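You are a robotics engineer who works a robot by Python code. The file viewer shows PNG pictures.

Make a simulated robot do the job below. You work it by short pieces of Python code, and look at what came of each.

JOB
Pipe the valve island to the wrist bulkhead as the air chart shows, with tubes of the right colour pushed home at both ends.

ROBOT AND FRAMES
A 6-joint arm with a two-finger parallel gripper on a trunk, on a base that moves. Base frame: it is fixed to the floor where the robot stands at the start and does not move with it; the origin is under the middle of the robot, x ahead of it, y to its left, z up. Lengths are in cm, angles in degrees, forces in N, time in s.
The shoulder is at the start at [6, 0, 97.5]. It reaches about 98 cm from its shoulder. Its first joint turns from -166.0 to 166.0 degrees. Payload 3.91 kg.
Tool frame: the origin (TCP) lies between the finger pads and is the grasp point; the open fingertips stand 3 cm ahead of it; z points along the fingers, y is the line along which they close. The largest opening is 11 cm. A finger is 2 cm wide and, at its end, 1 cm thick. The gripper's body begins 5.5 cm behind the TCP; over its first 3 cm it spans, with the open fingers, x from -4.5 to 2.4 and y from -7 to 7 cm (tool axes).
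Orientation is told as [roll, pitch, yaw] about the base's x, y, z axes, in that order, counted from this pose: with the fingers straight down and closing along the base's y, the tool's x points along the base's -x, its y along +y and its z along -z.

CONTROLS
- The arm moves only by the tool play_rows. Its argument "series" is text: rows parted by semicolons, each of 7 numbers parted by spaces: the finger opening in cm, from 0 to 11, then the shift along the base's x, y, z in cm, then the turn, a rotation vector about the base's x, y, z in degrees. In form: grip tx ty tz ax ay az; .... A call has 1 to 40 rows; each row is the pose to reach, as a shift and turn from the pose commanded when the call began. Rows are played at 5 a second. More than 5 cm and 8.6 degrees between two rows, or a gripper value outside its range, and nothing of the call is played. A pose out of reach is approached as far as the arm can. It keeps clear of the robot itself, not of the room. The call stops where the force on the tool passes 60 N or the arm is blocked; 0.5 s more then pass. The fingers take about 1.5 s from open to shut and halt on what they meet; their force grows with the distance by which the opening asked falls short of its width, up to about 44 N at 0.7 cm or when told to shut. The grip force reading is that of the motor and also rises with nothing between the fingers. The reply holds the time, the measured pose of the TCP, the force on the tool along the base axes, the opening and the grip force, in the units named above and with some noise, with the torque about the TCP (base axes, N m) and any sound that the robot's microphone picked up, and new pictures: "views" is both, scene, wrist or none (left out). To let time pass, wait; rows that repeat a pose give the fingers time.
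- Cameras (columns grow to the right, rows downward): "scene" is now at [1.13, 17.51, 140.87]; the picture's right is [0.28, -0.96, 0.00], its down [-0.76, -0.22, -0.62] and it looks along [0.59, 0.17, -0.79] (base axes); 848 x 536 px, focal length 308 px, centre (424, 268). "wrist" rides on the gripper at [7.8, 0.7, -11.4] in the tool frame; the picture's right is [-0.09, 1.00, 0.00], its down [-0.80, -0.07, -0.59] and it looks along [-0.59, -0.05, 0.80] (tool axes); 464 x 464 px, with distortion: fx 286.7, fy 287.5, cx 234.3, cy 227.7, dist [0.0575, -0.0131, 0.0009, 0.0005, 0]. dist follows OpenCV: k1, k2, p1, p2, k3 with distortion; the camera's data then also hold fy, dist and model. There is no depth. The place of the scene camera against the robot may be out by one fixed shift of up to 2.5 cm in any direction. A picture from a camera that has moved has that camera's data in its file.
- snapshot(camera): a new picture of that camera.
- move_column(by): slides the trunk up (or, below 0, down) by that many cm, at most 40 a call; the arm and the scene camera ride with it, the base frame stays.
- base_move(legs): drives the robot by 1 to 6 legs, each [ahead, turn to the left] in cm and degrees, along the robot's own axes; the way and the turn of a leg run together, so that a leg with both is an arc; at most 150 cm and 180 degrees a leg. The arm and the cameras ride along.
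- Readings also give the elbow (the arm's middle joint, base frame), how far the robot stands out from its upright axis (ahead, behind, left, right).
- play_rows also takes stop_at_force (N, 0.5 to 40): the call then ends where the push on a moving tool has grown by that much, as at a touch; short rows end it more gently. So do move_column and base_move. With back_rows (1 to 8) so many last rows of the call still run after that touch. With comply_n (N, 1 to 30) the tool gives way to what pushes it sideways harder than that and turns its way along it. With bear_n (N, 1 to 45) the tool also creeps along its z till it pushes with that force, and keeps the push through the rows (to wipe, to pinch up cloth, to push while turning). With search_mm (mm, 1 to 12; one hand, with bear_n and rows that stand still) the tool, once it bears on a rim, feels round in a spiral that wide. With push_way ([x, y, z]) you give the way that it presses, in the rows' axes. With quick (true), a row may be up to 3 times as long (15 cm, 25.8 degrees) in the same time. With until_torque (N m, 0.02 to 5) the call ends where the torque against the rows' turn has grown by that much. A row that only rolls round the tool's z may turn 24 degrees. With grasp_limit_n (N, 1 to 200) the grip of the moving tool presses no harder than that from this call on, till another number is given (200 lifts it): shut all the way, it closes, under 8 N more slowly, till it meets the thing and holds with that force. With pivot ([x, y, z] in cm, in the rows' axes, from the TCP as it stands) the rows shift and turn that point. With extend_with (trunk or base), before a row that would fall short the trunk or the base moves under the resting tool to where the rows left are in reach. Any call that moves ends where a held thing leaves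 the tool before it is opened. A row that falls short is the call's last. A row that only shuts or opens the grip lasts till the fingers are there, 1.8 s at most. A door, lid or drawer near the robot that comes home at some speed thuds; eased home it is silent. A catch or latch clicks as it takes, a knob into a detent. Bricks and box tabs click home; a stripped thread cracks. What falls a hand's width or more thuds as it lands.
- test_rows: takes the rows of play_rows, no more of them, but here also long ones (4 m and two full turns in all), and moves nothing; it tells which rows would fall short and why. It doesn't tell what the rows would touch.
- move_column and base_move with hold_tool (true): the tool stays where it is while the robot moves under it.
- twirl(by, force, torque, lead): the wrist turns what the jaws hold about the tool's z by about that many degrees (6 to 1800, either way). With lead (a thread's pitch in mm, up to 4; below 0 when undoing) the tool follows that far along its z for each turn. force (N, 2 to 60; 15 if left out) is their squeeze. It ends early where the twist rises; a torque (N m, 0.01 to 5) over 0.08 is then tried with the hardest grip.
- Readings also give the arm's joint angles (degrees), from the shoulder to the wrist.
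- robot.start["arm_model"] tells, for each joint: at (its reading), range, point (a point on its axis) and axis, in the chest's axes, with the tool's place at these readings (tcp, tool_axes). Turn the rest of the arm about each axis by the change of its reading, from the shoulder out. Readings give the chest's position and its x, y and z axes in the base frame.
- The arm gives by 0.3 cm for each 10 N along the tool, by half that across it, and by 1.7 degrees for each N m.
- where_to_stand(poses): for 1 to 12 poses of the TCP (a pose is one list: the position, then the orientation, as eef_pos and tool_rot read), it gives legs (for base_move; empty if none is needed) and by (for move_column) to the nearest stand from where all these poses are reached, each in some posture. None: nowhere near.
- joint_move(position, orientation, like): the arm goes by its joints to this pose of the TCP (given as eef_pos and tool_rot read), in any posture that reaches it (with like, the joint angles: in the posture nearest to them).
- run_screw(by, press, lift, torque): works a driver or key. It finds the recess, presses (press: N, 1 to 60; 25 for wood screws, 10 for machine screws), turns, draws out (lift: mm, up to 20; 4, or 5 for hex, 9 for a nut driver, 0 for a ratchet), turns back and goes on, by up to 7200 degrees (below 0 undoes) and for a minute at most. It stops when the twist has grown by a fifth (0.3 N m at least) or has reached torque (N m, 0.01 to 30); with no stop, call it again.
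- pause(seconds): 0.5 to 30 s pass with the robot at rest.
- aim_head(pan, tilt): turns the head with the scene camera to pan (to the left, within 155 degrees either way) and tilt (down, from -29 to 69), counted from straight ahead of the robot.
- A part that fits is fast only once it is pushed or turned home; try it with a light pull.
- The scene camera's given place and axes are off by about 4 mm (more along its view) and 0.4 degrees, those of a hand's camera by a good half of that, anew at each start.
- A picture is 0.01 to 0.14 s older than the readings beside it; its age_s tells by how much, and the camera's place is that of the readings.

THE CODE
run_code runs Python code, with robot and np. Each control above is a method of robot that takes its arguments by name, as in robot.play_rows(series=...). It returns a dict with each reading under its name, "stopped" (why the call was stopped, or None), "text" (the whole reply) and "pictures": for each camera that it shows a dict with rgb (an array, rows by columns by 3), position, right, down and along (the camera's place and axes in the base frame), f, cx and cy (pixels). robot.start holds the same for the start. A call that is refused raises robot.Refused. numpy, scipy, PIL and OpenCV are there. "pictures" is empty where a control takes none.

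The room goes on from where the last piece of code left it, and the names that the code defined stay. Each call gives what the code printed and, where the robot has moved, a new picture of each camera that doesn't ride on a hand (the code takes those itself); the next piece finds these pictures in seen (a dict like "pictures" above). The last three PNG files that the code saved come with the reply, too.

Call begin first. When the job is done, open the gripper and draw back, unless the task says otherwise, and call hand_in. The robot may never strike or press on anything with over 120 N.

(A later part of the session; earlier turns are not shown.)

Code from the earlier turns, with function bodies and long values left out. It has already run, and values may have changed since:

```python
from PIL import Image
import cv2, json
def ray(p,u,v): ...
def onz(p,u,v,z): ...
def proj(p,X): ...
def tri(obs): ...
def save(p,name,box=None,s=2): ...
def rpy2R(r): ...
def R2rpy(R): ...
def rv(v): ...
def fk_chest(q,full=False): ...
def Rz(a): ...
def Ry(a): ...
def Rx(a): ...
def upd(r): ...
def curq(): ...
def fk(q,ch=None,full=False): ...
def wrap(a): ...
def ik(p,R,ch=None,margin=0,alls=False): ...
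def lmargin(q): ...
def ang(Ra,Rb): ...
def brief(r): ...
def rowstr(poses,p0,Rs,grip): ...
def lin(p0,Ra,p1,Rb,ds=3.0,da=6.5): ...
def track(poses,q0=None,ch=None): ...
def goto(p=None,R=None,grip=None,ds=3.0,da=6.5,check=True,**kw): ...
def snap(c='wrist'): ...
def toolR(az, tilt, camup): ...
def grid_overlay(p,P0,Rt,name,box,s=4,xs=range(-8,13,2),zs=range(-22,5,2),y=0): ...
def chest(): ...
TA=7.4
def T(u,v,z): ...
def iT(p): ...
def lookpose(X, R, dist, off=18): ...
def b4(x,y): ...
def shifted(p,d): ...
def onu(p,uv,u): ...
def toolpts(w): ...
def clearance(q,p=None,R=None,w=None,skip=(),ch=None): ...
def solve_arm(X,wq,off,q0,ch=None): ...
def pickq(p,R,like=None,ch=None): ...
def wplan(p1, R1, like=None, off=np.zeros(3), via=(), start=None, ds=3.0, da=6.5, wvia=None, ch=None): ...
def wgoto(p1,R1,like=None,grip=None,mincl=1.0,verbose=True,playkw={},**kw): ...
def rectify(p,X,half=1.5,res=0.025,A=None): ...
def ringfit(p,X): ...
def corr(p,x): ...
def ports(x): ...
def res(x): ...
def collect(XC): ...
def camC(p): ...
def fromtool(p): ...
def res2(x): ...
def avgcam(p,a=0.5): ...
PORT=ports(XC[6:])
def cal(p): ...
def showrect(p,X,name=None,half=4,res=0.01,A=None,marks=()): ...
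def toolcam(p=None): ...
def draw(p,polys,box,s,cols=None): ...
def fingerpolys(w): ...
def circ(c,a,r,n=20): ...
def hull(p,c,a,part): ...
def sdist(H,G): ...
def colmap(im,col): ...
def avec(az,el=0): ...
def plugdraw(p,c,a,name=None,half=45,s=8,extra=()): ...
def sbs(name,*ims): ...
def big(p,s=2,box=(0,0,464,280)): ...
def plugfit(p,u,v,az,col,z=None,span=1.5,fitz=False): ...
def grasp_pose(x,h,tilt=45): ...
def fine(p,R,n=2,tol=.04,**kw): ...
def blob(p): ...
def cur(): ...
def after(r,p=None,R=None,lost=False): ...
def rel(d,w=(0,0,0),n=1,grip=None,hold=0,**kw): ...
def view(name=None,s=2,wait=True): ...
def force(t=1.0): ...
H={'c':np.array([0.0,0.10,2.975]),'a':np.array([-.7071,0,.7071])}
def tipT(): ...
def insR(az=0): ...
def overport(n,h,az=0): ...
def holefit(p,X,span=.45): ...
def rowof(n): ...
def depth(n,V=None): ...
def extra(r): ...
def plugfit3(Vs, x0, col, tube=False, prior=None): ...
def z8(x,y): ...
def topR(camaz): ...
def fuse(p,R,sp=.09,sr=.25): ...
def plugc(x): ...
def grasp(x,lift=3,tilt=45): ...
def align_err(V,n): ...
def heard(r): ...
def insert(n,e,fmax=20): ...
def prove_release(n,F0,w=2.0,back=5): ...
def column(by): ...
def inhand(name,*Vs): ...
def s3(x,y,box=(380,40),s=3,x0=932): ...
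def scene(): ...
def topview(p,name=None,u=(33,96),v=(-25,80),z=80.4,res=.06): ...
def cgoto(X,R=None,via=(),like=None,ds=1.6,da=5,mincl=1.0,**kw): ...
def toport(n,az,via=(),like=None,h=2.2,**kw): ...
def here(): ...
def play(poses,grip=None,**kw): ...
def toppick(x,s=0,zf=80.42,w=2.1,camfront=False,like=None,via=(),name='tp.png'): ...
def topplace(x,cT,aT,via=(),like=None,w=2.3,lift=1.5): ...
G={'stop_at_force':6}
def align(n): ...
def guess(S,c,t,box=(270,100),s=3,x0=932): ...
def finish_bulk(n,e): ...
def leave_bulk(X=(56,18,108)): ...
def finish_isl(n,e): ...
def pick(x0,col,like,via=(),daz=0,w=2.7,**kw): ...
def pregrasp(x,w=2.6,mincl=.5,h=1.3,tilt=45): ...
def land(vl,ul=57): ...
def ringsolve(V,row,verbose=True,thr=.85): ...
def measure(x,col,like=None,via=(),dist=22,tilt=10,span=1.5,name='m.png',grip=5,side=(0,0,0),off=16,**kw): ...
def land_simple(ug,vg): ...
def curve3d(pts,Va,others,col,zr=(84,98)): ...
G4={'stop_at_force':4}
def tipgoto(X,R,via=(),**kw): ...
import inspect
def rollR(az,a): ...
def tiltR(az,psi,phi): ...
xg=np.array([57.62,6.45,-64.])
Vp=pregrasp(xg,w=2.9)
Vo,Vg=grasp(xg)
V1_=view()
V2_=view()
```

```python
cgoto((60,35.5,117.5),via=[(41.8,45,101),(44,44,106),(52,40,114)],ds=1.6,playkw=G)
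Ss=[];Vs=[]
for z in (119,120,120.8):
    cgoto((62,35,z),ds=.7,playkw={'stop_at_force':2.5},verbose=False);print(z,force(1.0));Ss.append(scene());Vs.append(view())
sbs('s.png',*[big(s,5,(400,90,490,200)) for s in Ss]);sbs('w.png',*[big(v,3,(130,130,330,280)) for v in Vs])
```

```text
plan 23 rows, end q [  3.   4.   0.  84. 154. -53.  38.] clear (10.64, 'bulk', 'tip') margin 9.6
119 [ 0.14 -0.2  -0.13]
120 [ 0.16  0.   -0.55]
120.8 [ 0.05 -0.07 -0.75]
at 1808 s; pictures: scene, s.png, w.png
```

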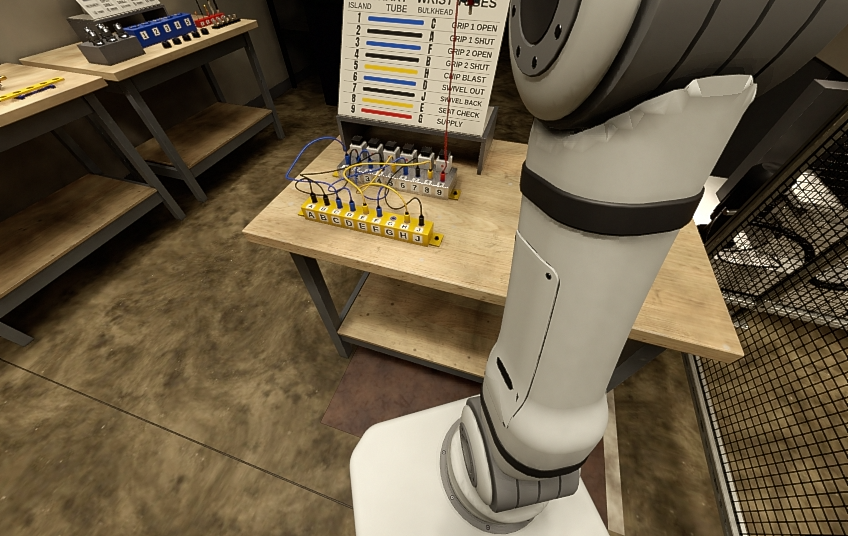

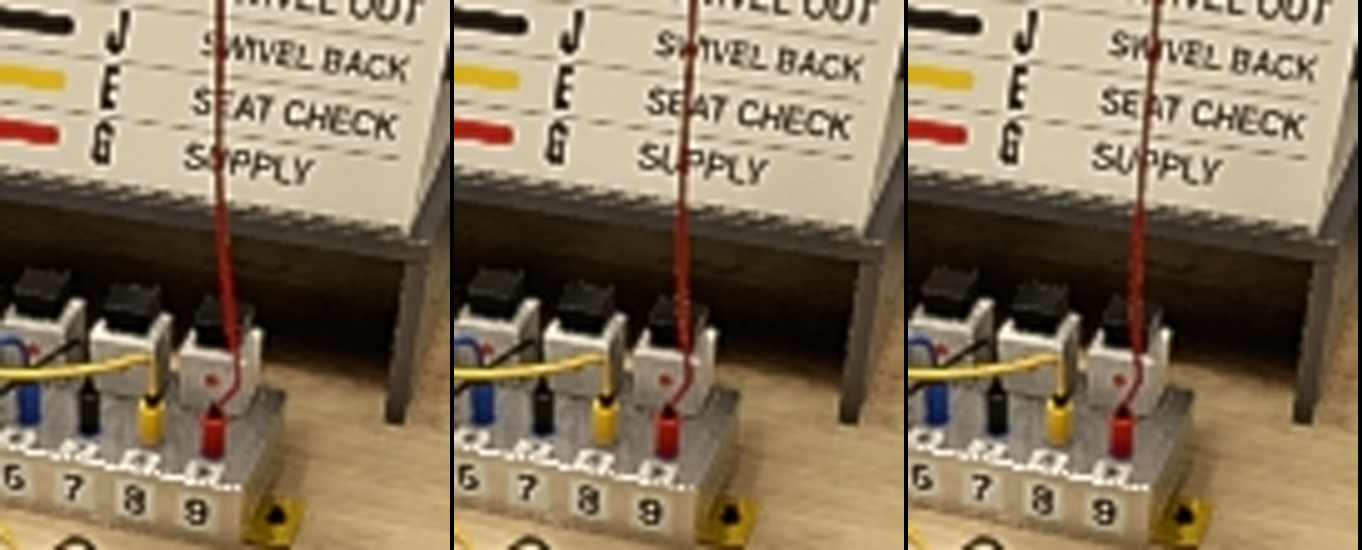

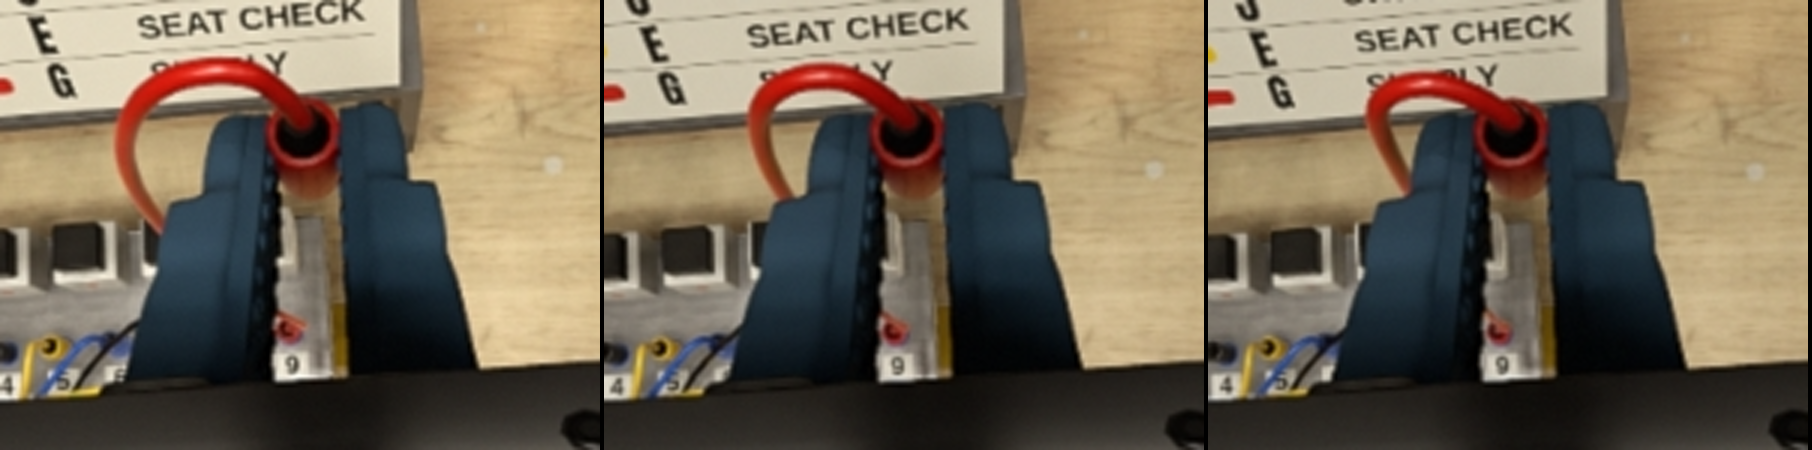

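```python
P9=PORT['9']+[0,0,3.2];c0=cur()[0]+cur()[1]@H['c'];R0_=cur()[1]
def swing(a):
    Q=rv(avec(0)*-a);return iT(P9+Q@(c0-P9)),Q@R0_
for a in (10,20,30):
    X,R=swing(a);print(X,[q.round(0) for q in ik(T(*X)-R@H['c'],R,None,margin=2)])
Ss=[];Vs=[]
for a in (7,14,21,28):
    X,R=swing(a);goto(T(*X)-R@H['c'],R,ds=1,da=2,stop_at_force=2.5);print(a,force(1.0),curq());Ss.append(scene());Vs.append(view())
sbs('s.png',*[big(s,5,(400,90,490,200)) for s in Ss]);sbs('w.png',*[big(v,3,(130,130,330,280)) for v in Vs[1:]])
```

```text
[ 61.99  40.88 120.9 ] [array([  -4.,   15.,    0.,   66.,  -34.,   68., -143.]), array([ -4.,  15.,   0.,  66., 146., -68.,  37.])]
[ 61.99  46.7  119.97] [array([ -11.,   24.,    0.,   55.,  -43.,   78., -144.]), array([-11.,  24.,   0.,  55., 137., -78.,  36.])]
[ 61.99  52.26 118.04] [array([ -17.,   35.,    0.,   42.,  -50.,   87., -148.]), array([-17.,  35.,   0.,  42., 130., -87.,  32.])]
7 [-0.09 -0.04 -0.57] [ -1.3  12.4   0.   68.7 149.1 -64.8  35.7]
14 [-0.07 -0.04 -0.42] [ -7.1  18.3   0.   61.5 142.  -72.   36.6]
21 [ 0.11  0.11 -0.53] [-11.8  25.3   0.   53.2 136.5 -79.1  35.3]
28 [ 0.1  -0.17 -0.58] [-15.6  32.7   0.   44.7 131.1 -85.2  32.9]
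at 1823 s; pictures: scene, s.png, w.png
```

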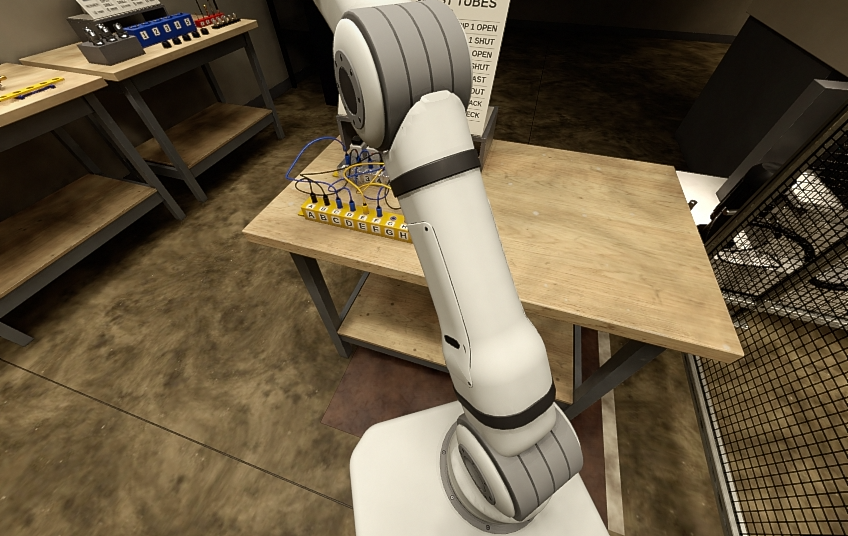

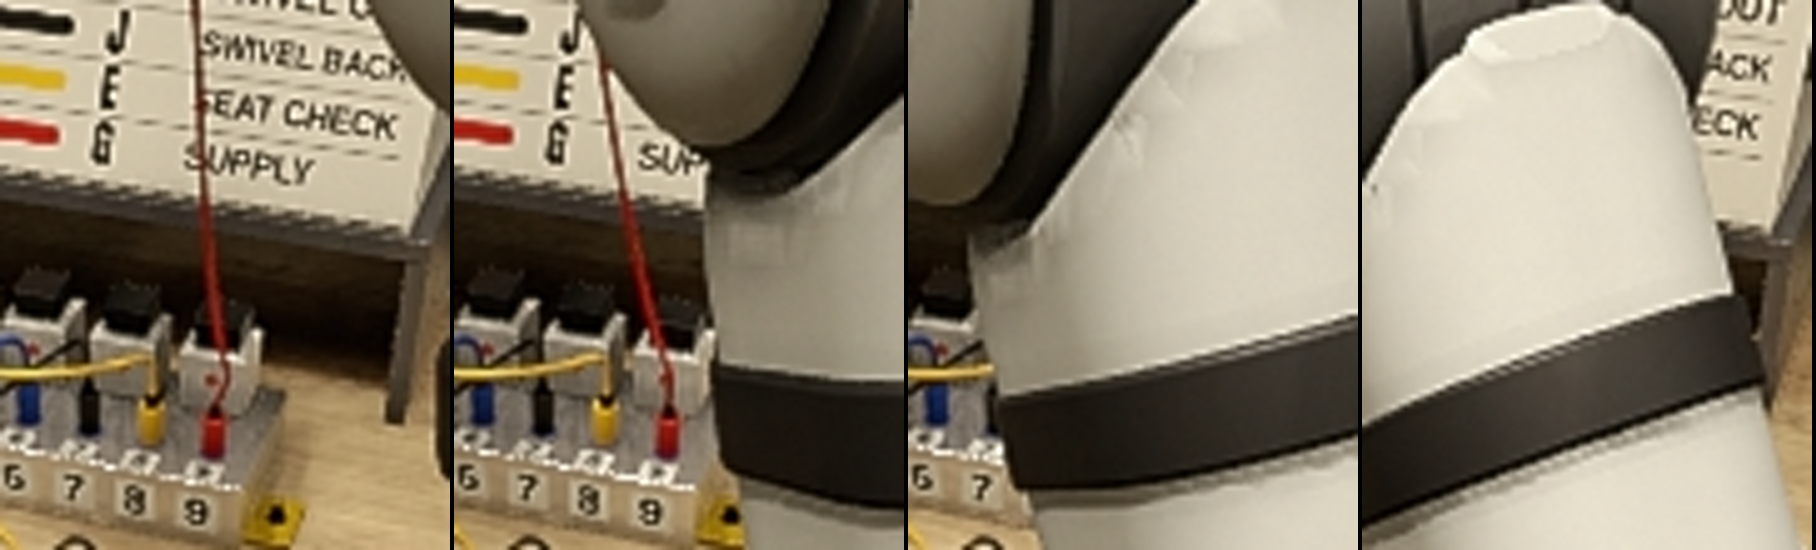

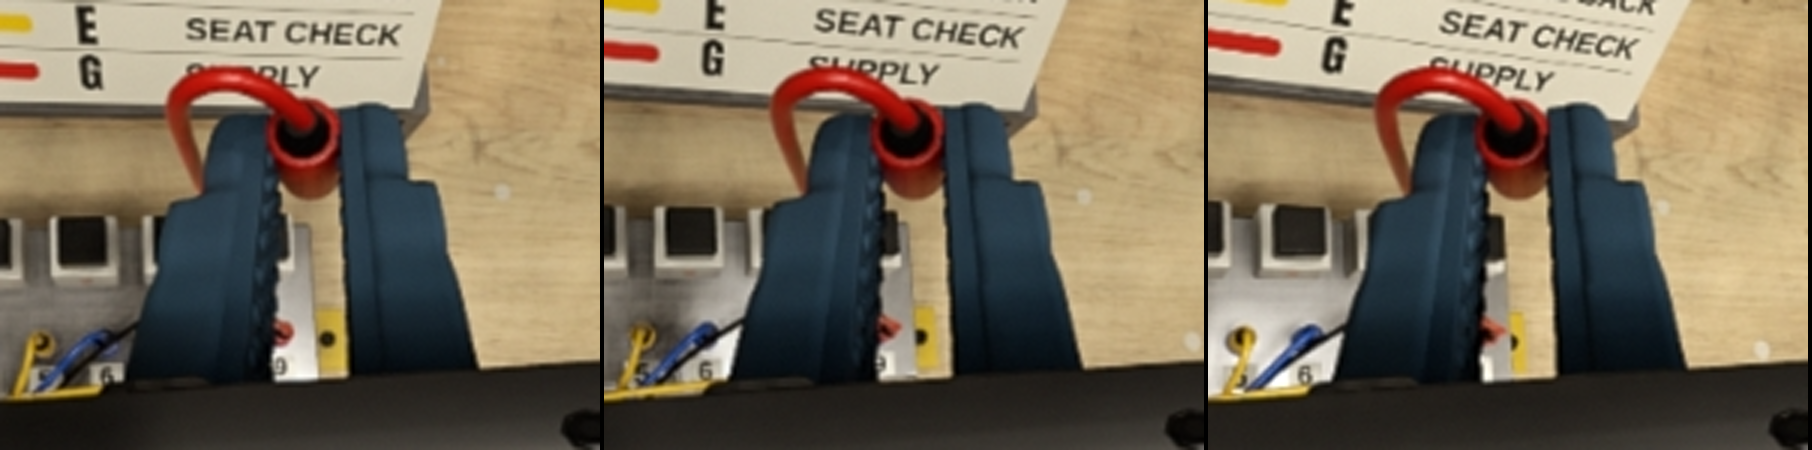

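```python
cgoto((57,46,114),insR(0),like=[0,0,0,0,145,-55,55],ds=1.4,playkw=G4)
cgoto((42.5,45,104),via=[(50,44,111)],like=[0,0,0,0,132,-52,81],ds=1.6,playkw=G);V1_=view()
cgoto((41.8,45.26,94),via=[(41.8,45.2,100)],ds=1.4,playkw=G);V2_=view()
sbs('w.png',big(V1_),big(V2_))
```

```text
plan 7 rows, end q [-10.   9.   0.  83. 145. -56.  54.] clear (18.78, 'chart2', 'tip') margin 19.0
plan 12 rows, end q [-24.  -4.   0. 114. 132. -52.  81.] clear (19.17, 'bulk', 'tip') margin 20.1
plan 8 rows, end q [-25.   2.   0. 125. 120. -44. 100.] clear (9.17, 'bulk', 'tip') margin 22.3
at 1840 s; pictures: scene, w.png
```

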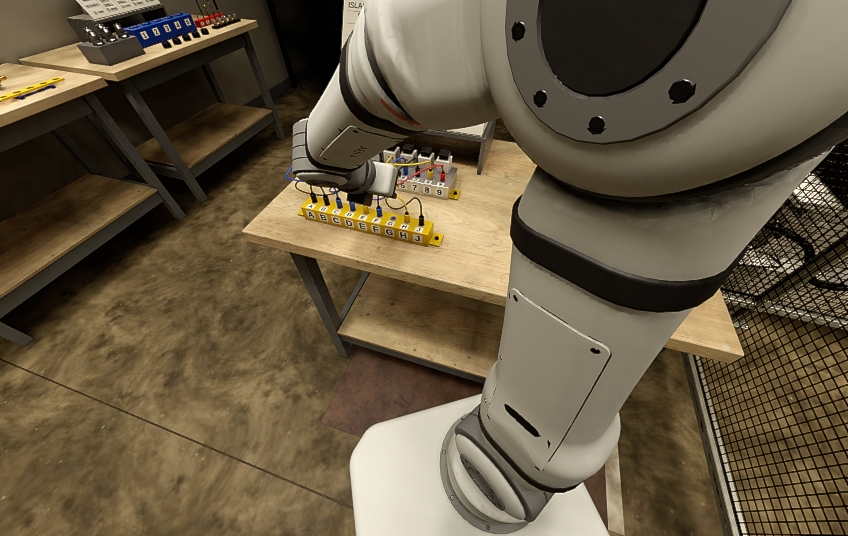

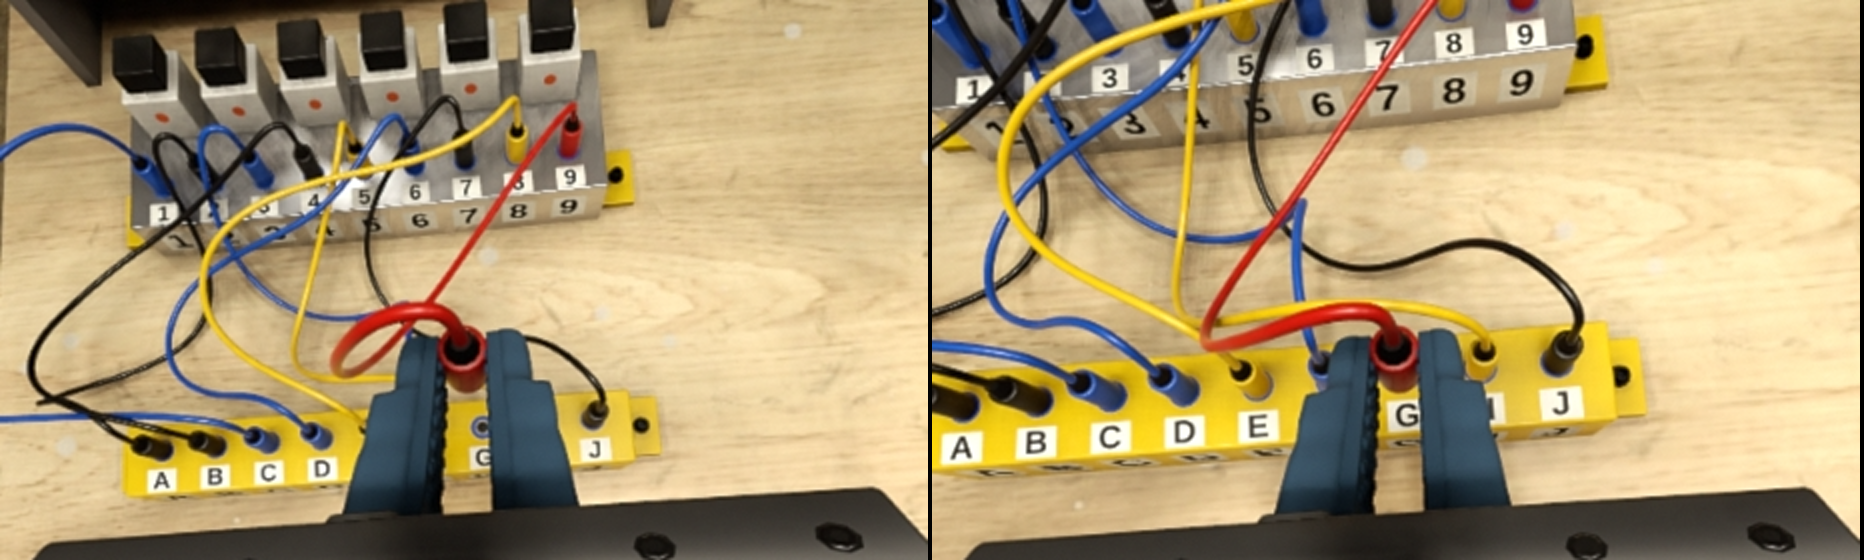

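```python
cgoto((41.8,45.26,89.2),ds=1,playkw=G4);V1_=view('w.png')
e,V=toport('G',0,playkw=G4,ds=.7);print(e)
```

```text
plan 5 rows, end q [-25.   6.   0. 129. 112. -40. 111.] clear (4.37, 'bulk', 'tip') margin 18.5
plan 4 rows, end q [-22.   8.   0. 126. 110. -38. 109.] clear (3.92, 'bulk', 'tip') margin 19.0
t=1844.8 p=[36.33, 50.45, 90.66] rot=[0.1, 45.1, -172.6] F=[-0.1, -0.1, 0.3] mF=None T=[0.01, -0.05, 0.01] w=1.11 gf=44.2 q=[-21.5, 8.4, 0.0, 126.3, 110.0, -37.7, 109.5] stop=None
no rings
by rings [-0.01  0.01 -2.2 ] by hole (array([-0.02, -0.06, -2.2 ]), 0.92)
[-0.01 -0.04 -2.2 ]
at 1845 s; pictures: scene, w.png, r.png
```

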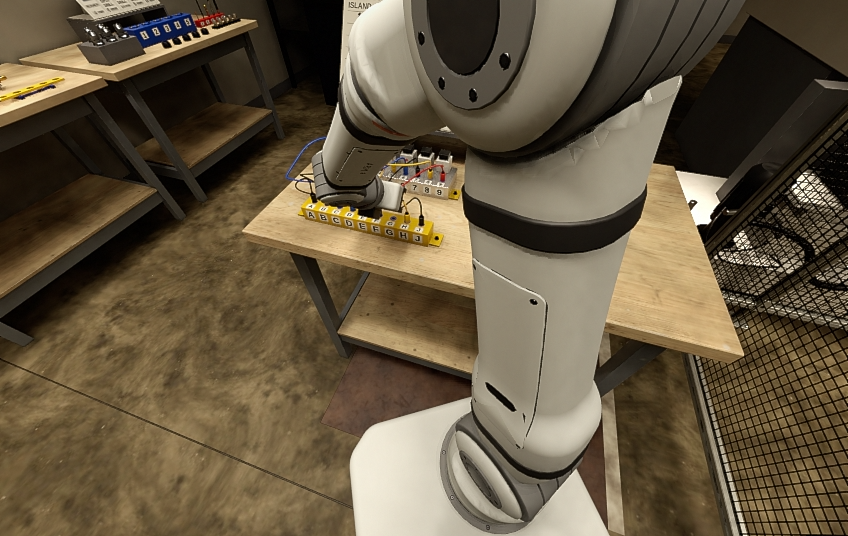

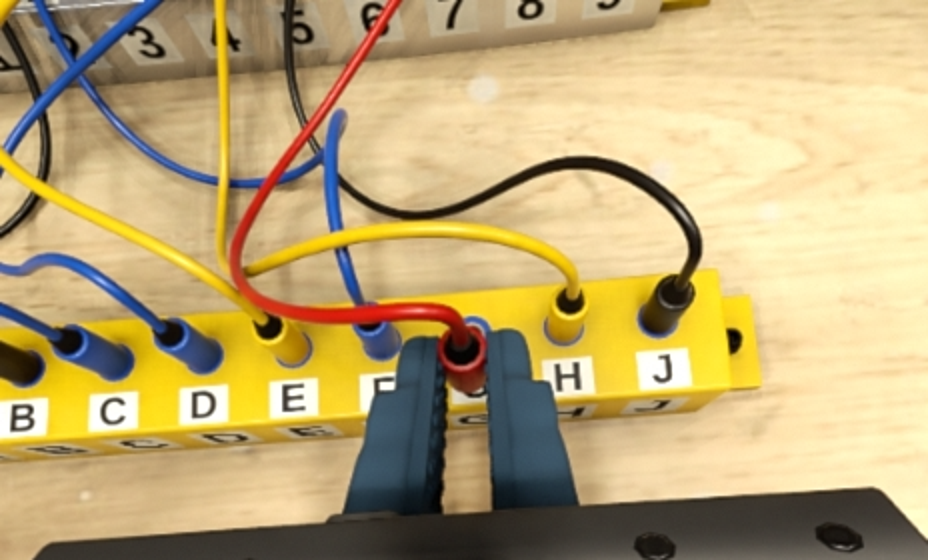

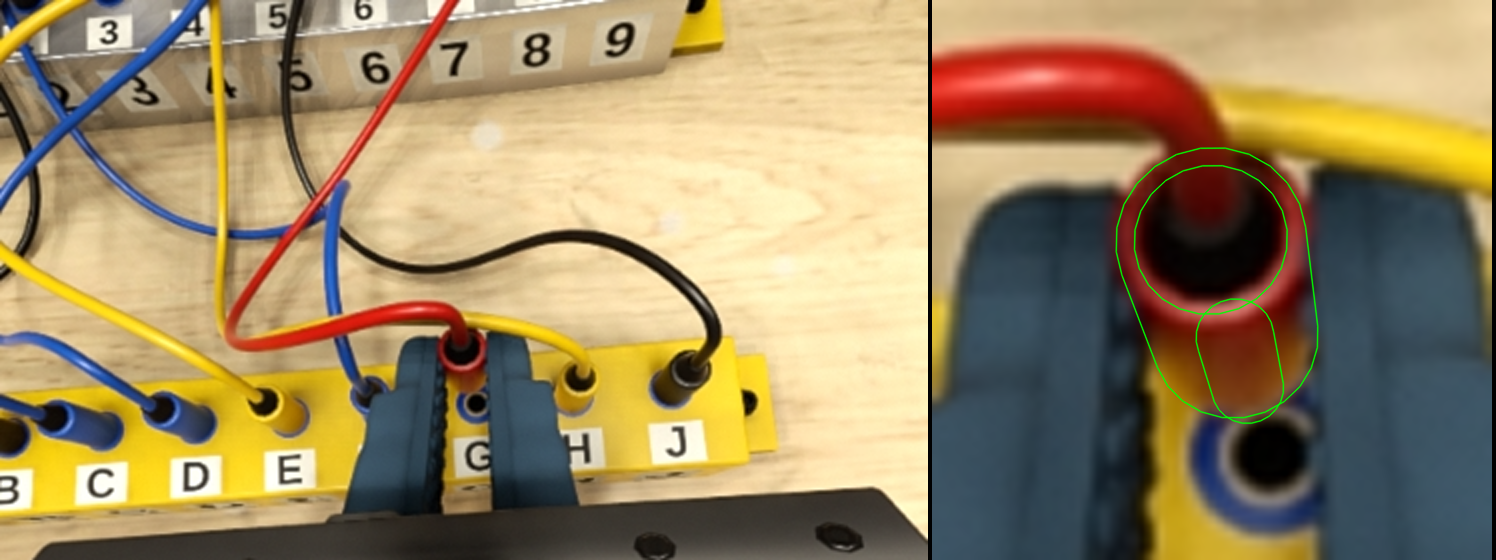

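```python
finish_bulk('G',e)
```

```text
0.10:[0.1, -0.1, 0.2] | -0.05:[0.4, -0.2, 0.4] | -0.20:[0.1, -0.6, 1.2] | -0.35:[-1.2, -2.0, 2.7] | -0.50:[-0.3, -1.3, 3.5] | -0.65:[-0.0, 1.0, 4.3] | -0.80:[-0.0, -0.8, 4.3] | -1.02:[0.0, 0.9, 4.5] | -1.24:[-0.5, 0.9, 7.0] | -1.46:[0.3, -0.7, 10.0] | -1.68:[0.5, -0.2, 13.4] | -1.90:[0.5, 0.4, 10.7] heard: snap | -2.12:[0.2, 1.0, 14.5] | -2.34:[1.9, -1.7, 19.8]
True
pull [-0.62  0.63 -4.38] depth None []
rest [-1.27 -0.83 -0.12]
back [0.6, 0.9, 0.1] None []
plan 9 rows, end q [-36.  -5.   0. 116. 131. -60.  92.] clear (5.41, 'bulk', 'tip') margin 17.0
at 1874 s; pictures: scene, r.png
```

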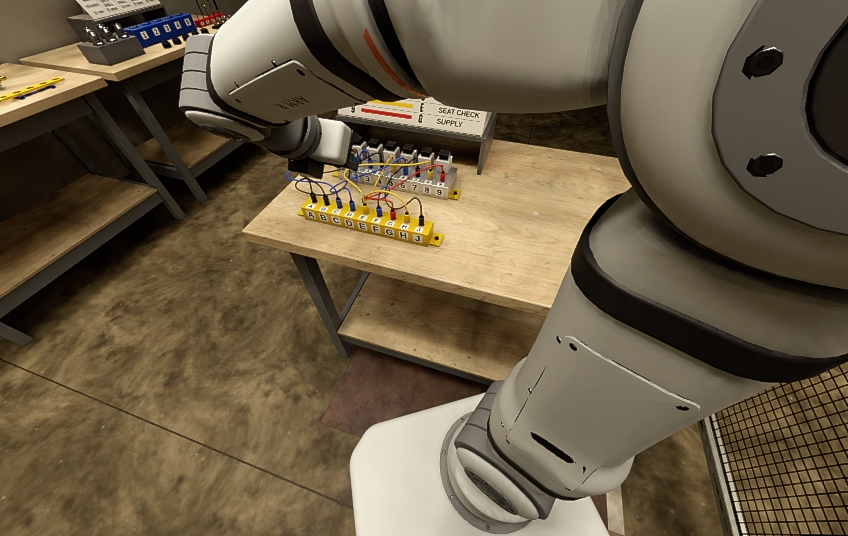

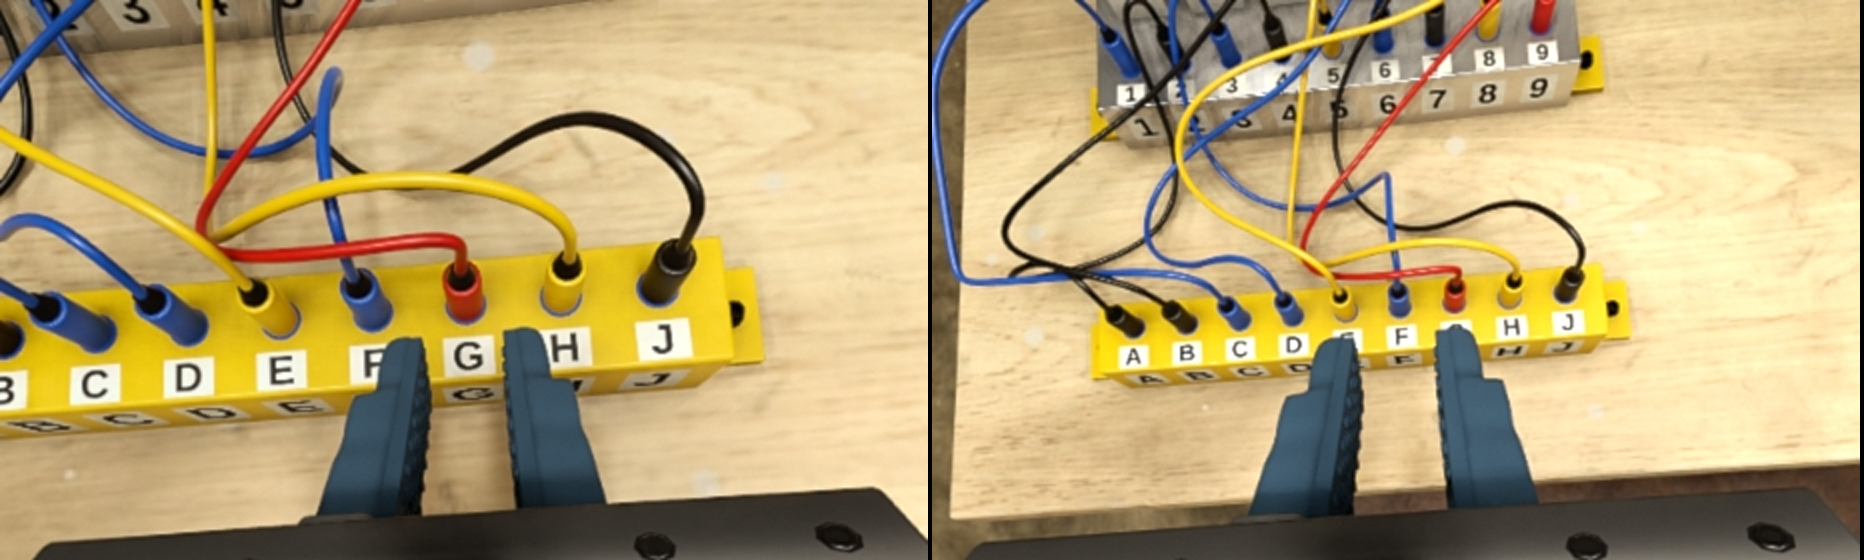

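```python
R=toolR(TA,80,True)
for X in [(35,58,89),(35,46,89),(37,58,90),(37,46,90)]:
    print(X,[q.round(0) for q in ik(T(*X)-R@[0,0,3],R,None,margin=2)])
tipgoto((35,58,90),R,like=[0,0,0,0,130,-75,100],grip=6,ds=2,playkw=G4);Va=view()
save(Va,'a.png',box=(0,40,464,240),s=4)
```

```text
(35, 58, 89) [array([-49.,  28.,   0., 121., -92.,  77., -31.]), array([-49.,  28.,   0., 121.,  88., -77., 149.])]
(35, 46, 89) [array([-46.,  18.,   0., 141., -97.,  77., -21.]), array([-46.,  18.,   0., 141.,  83., -77., 159.])]
(37, 58, 90) [array([-46.,  27.,   0., 120., -94.,  76., -33.]), array([-46.,  27.,   0., 120.,  86., -76., 147.])]
(37, 46, 90) [array([ -42.,   17.,    0.,  140., -100.,   75.,  -23.]), array([-42.,  17.,   0., 140.,  80., -75., 157.])]
plan 10 rows, end q [-49.  27.   0. 121.  88. -77. 147.] clear (7.8, 'bulk', 'tip') margin 24.6
at 1882 s; pictures: scene, a.png
```

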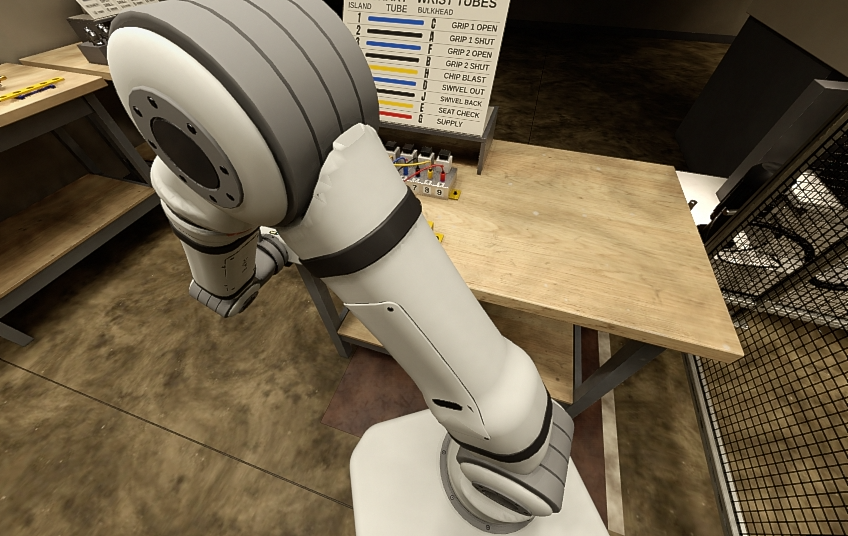

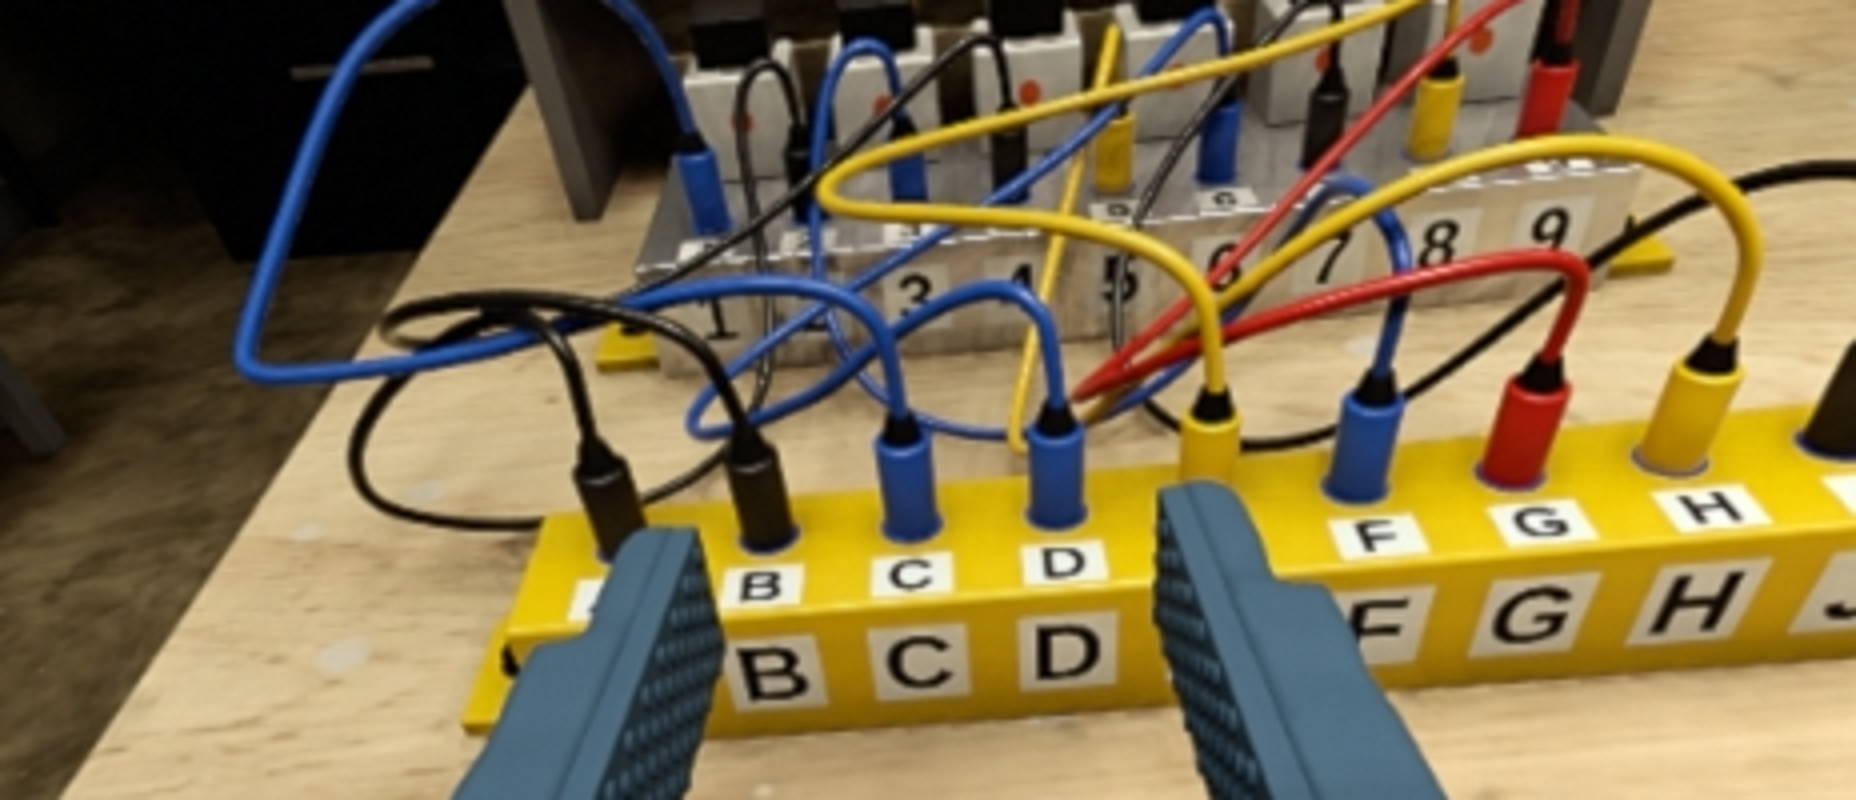

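```python
tipgoto((35,57,86.5),R,ds=1.5,playkw=G4);Vb=view()
tipgoto((35,47,86.5),R,ds=1.5,playkw=G4);Vc=view()
def rect(p,u,v=(35,69),z=(82.5,89),res=.02):
    vs=np.arange(v[1],v[0],-res);zs=np.arange(z[1],z[0],-res)
    P=np.stack(np.broadcast_arrays(u,vs[None,:],zs[:,None]),-1)@Rz(TA).T
    uv=proj(p,P.reshape(-1,3)).reshape(len(zs),len(vs),2).astype(np.float32)
    im=cv2.remap(np.ascontiguousarray(p['rgb']),uv[...,0],uv[...,1],cv2.INTER_CUBIC)
    for zz in (84,86.5): im[int((z[1]-zz)/res),::6]=(0,255,0)
    return im
Image.fromarray(np.vstack([rect(V_,44.56) for V_ in (Vb,Vc)])).save('bulk.png')
Image.fromarray(np.vstack([rect(V_,62.56) for V_ in (Va,Vb,Vc)])).save('isl.png')
save(Vc,'c.png',box=(0,20,464,220),s=4)
```

```text
plan 3 rows, end q [-49.  30.   0. 123.  87. -77. 153.] clear (5.52, 'table', 'tip') margin 18.7
plan 7 rows, end q [-46.  23.   0. 140.  82. -77. 163.] clear (5.49, 'table', 'tip') margin 6.9
at 1889 s; pictures: scene, bulk.png, isl.png, c.png
```

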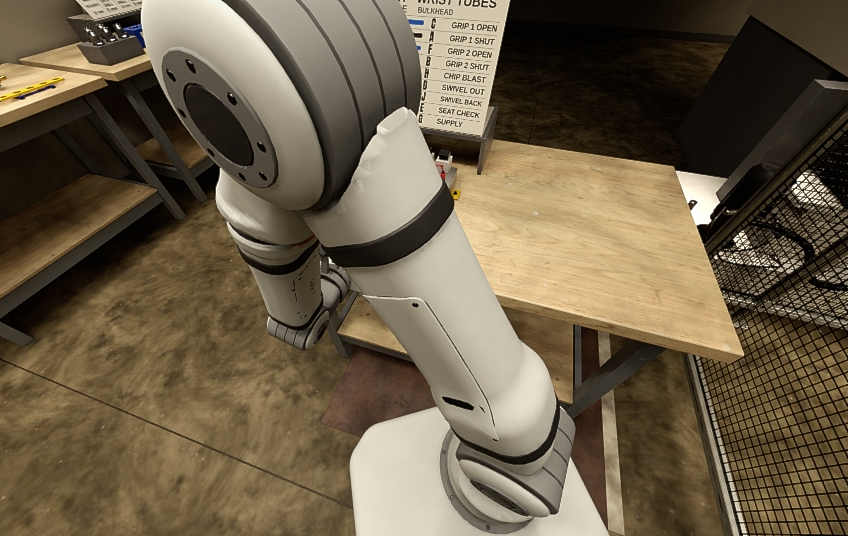

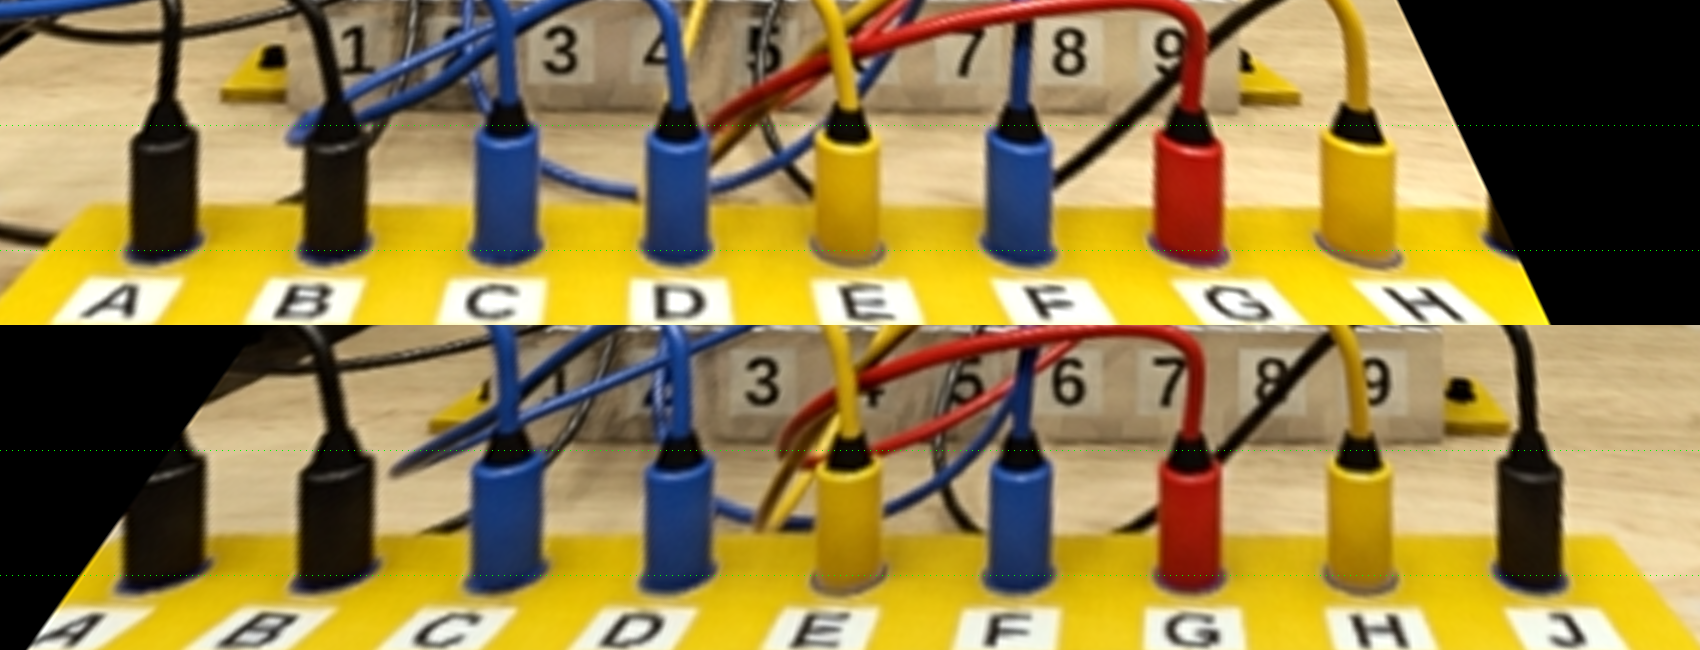

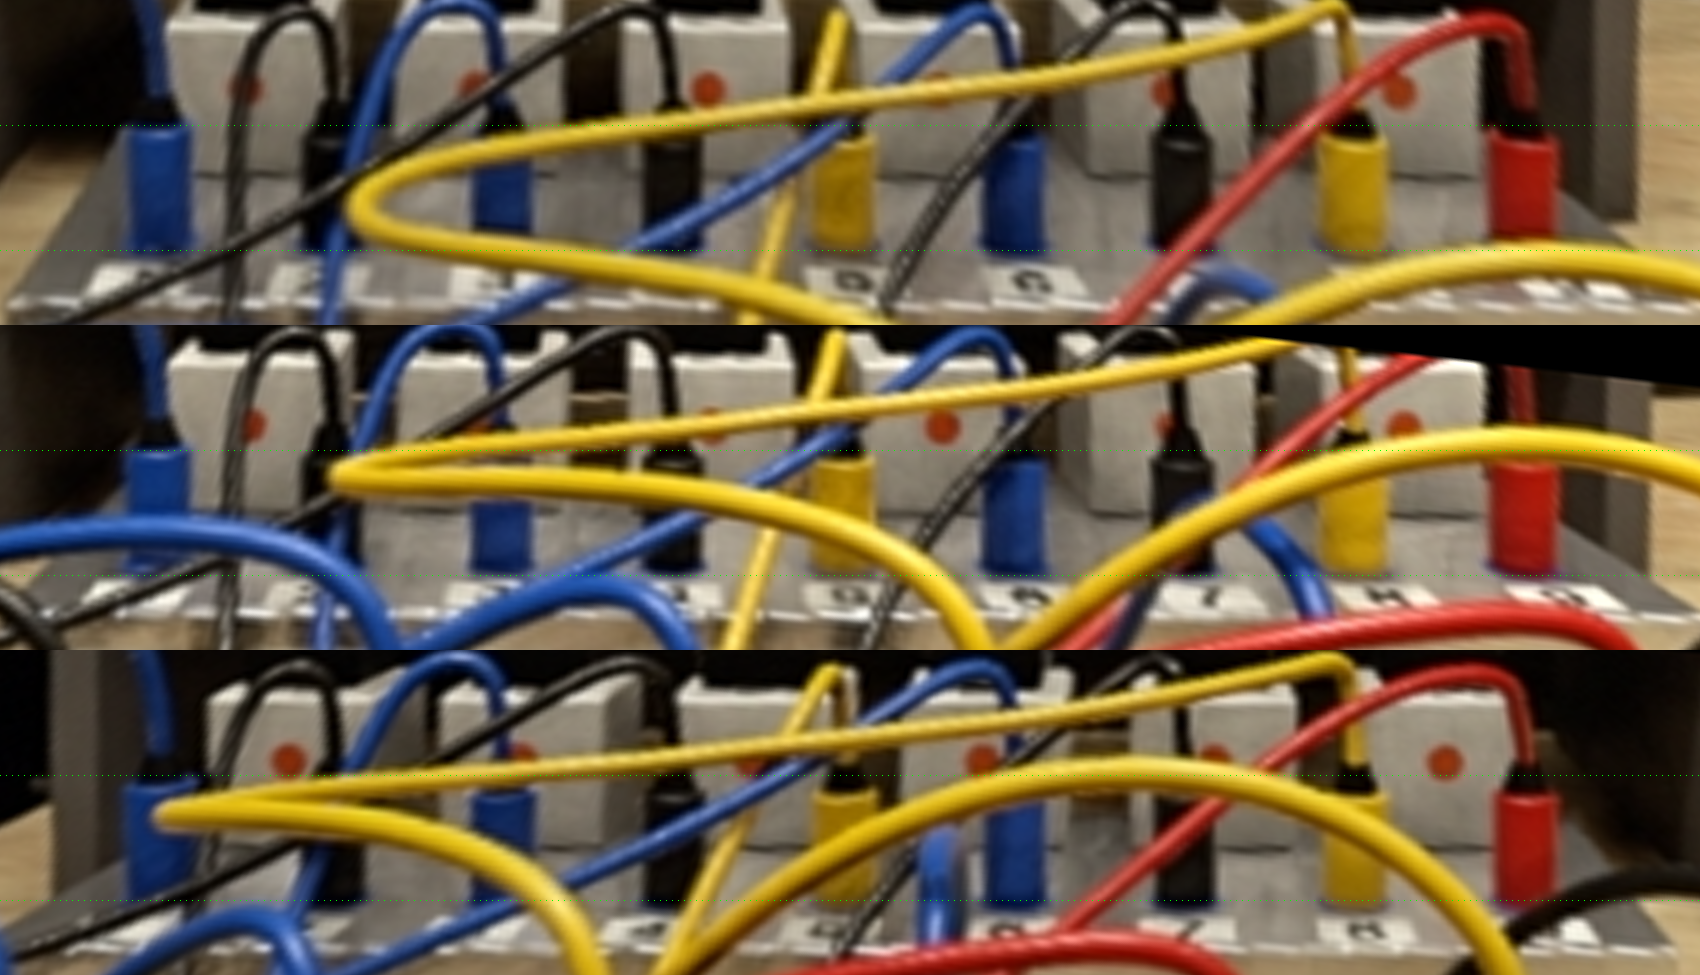

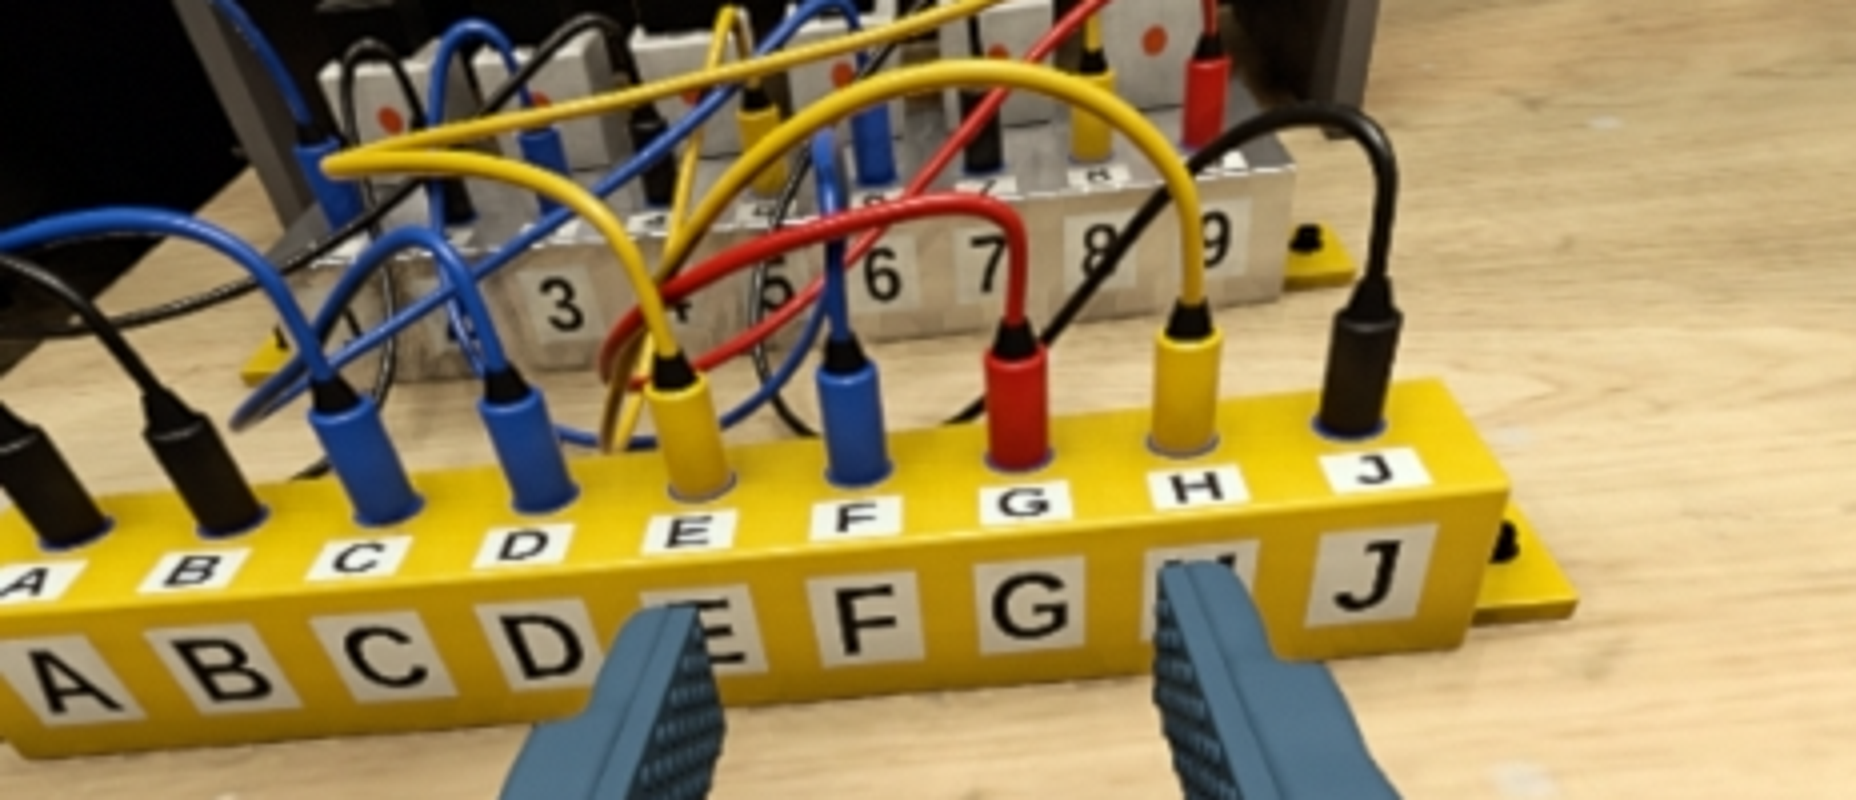

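```python
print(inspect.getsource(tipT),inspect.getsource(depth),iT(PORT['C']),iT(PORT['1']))
tipgoto((35,56,91),R,via=[(35,50,89)],ds=1.5,playkw=G4)
H['c']=np.array([.07,.1,2.9]);H['a']=np.array([-.7071,0,.7071])
p,R=overport('C',-1.25,0);pb=p-R[:,2]*5
wgoto(pb,R,like=[0,0,0,0,115,-45,107],grip=2.1,ds=1.5,playkw=G4)
V=view();sbs('r.png',big(V),plugdraw(V,PORT['C']+[0,0,1.3],np.array([0,0,-1.]),half=35))
```

```text
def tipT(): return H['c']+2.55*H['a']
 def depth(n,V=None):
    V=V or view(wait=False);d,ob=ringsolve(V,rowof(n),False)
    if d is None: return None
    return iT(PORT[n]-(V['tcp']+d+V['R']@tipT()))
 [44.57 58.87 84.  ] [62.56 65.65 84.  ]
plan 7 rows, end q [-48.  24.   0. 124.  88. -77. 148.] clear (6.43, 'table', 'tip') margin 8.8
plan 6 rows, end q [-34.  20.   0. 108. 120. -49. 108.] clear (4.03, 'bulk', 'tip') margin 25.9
at 1898 s; pictures: scene, r.png
```

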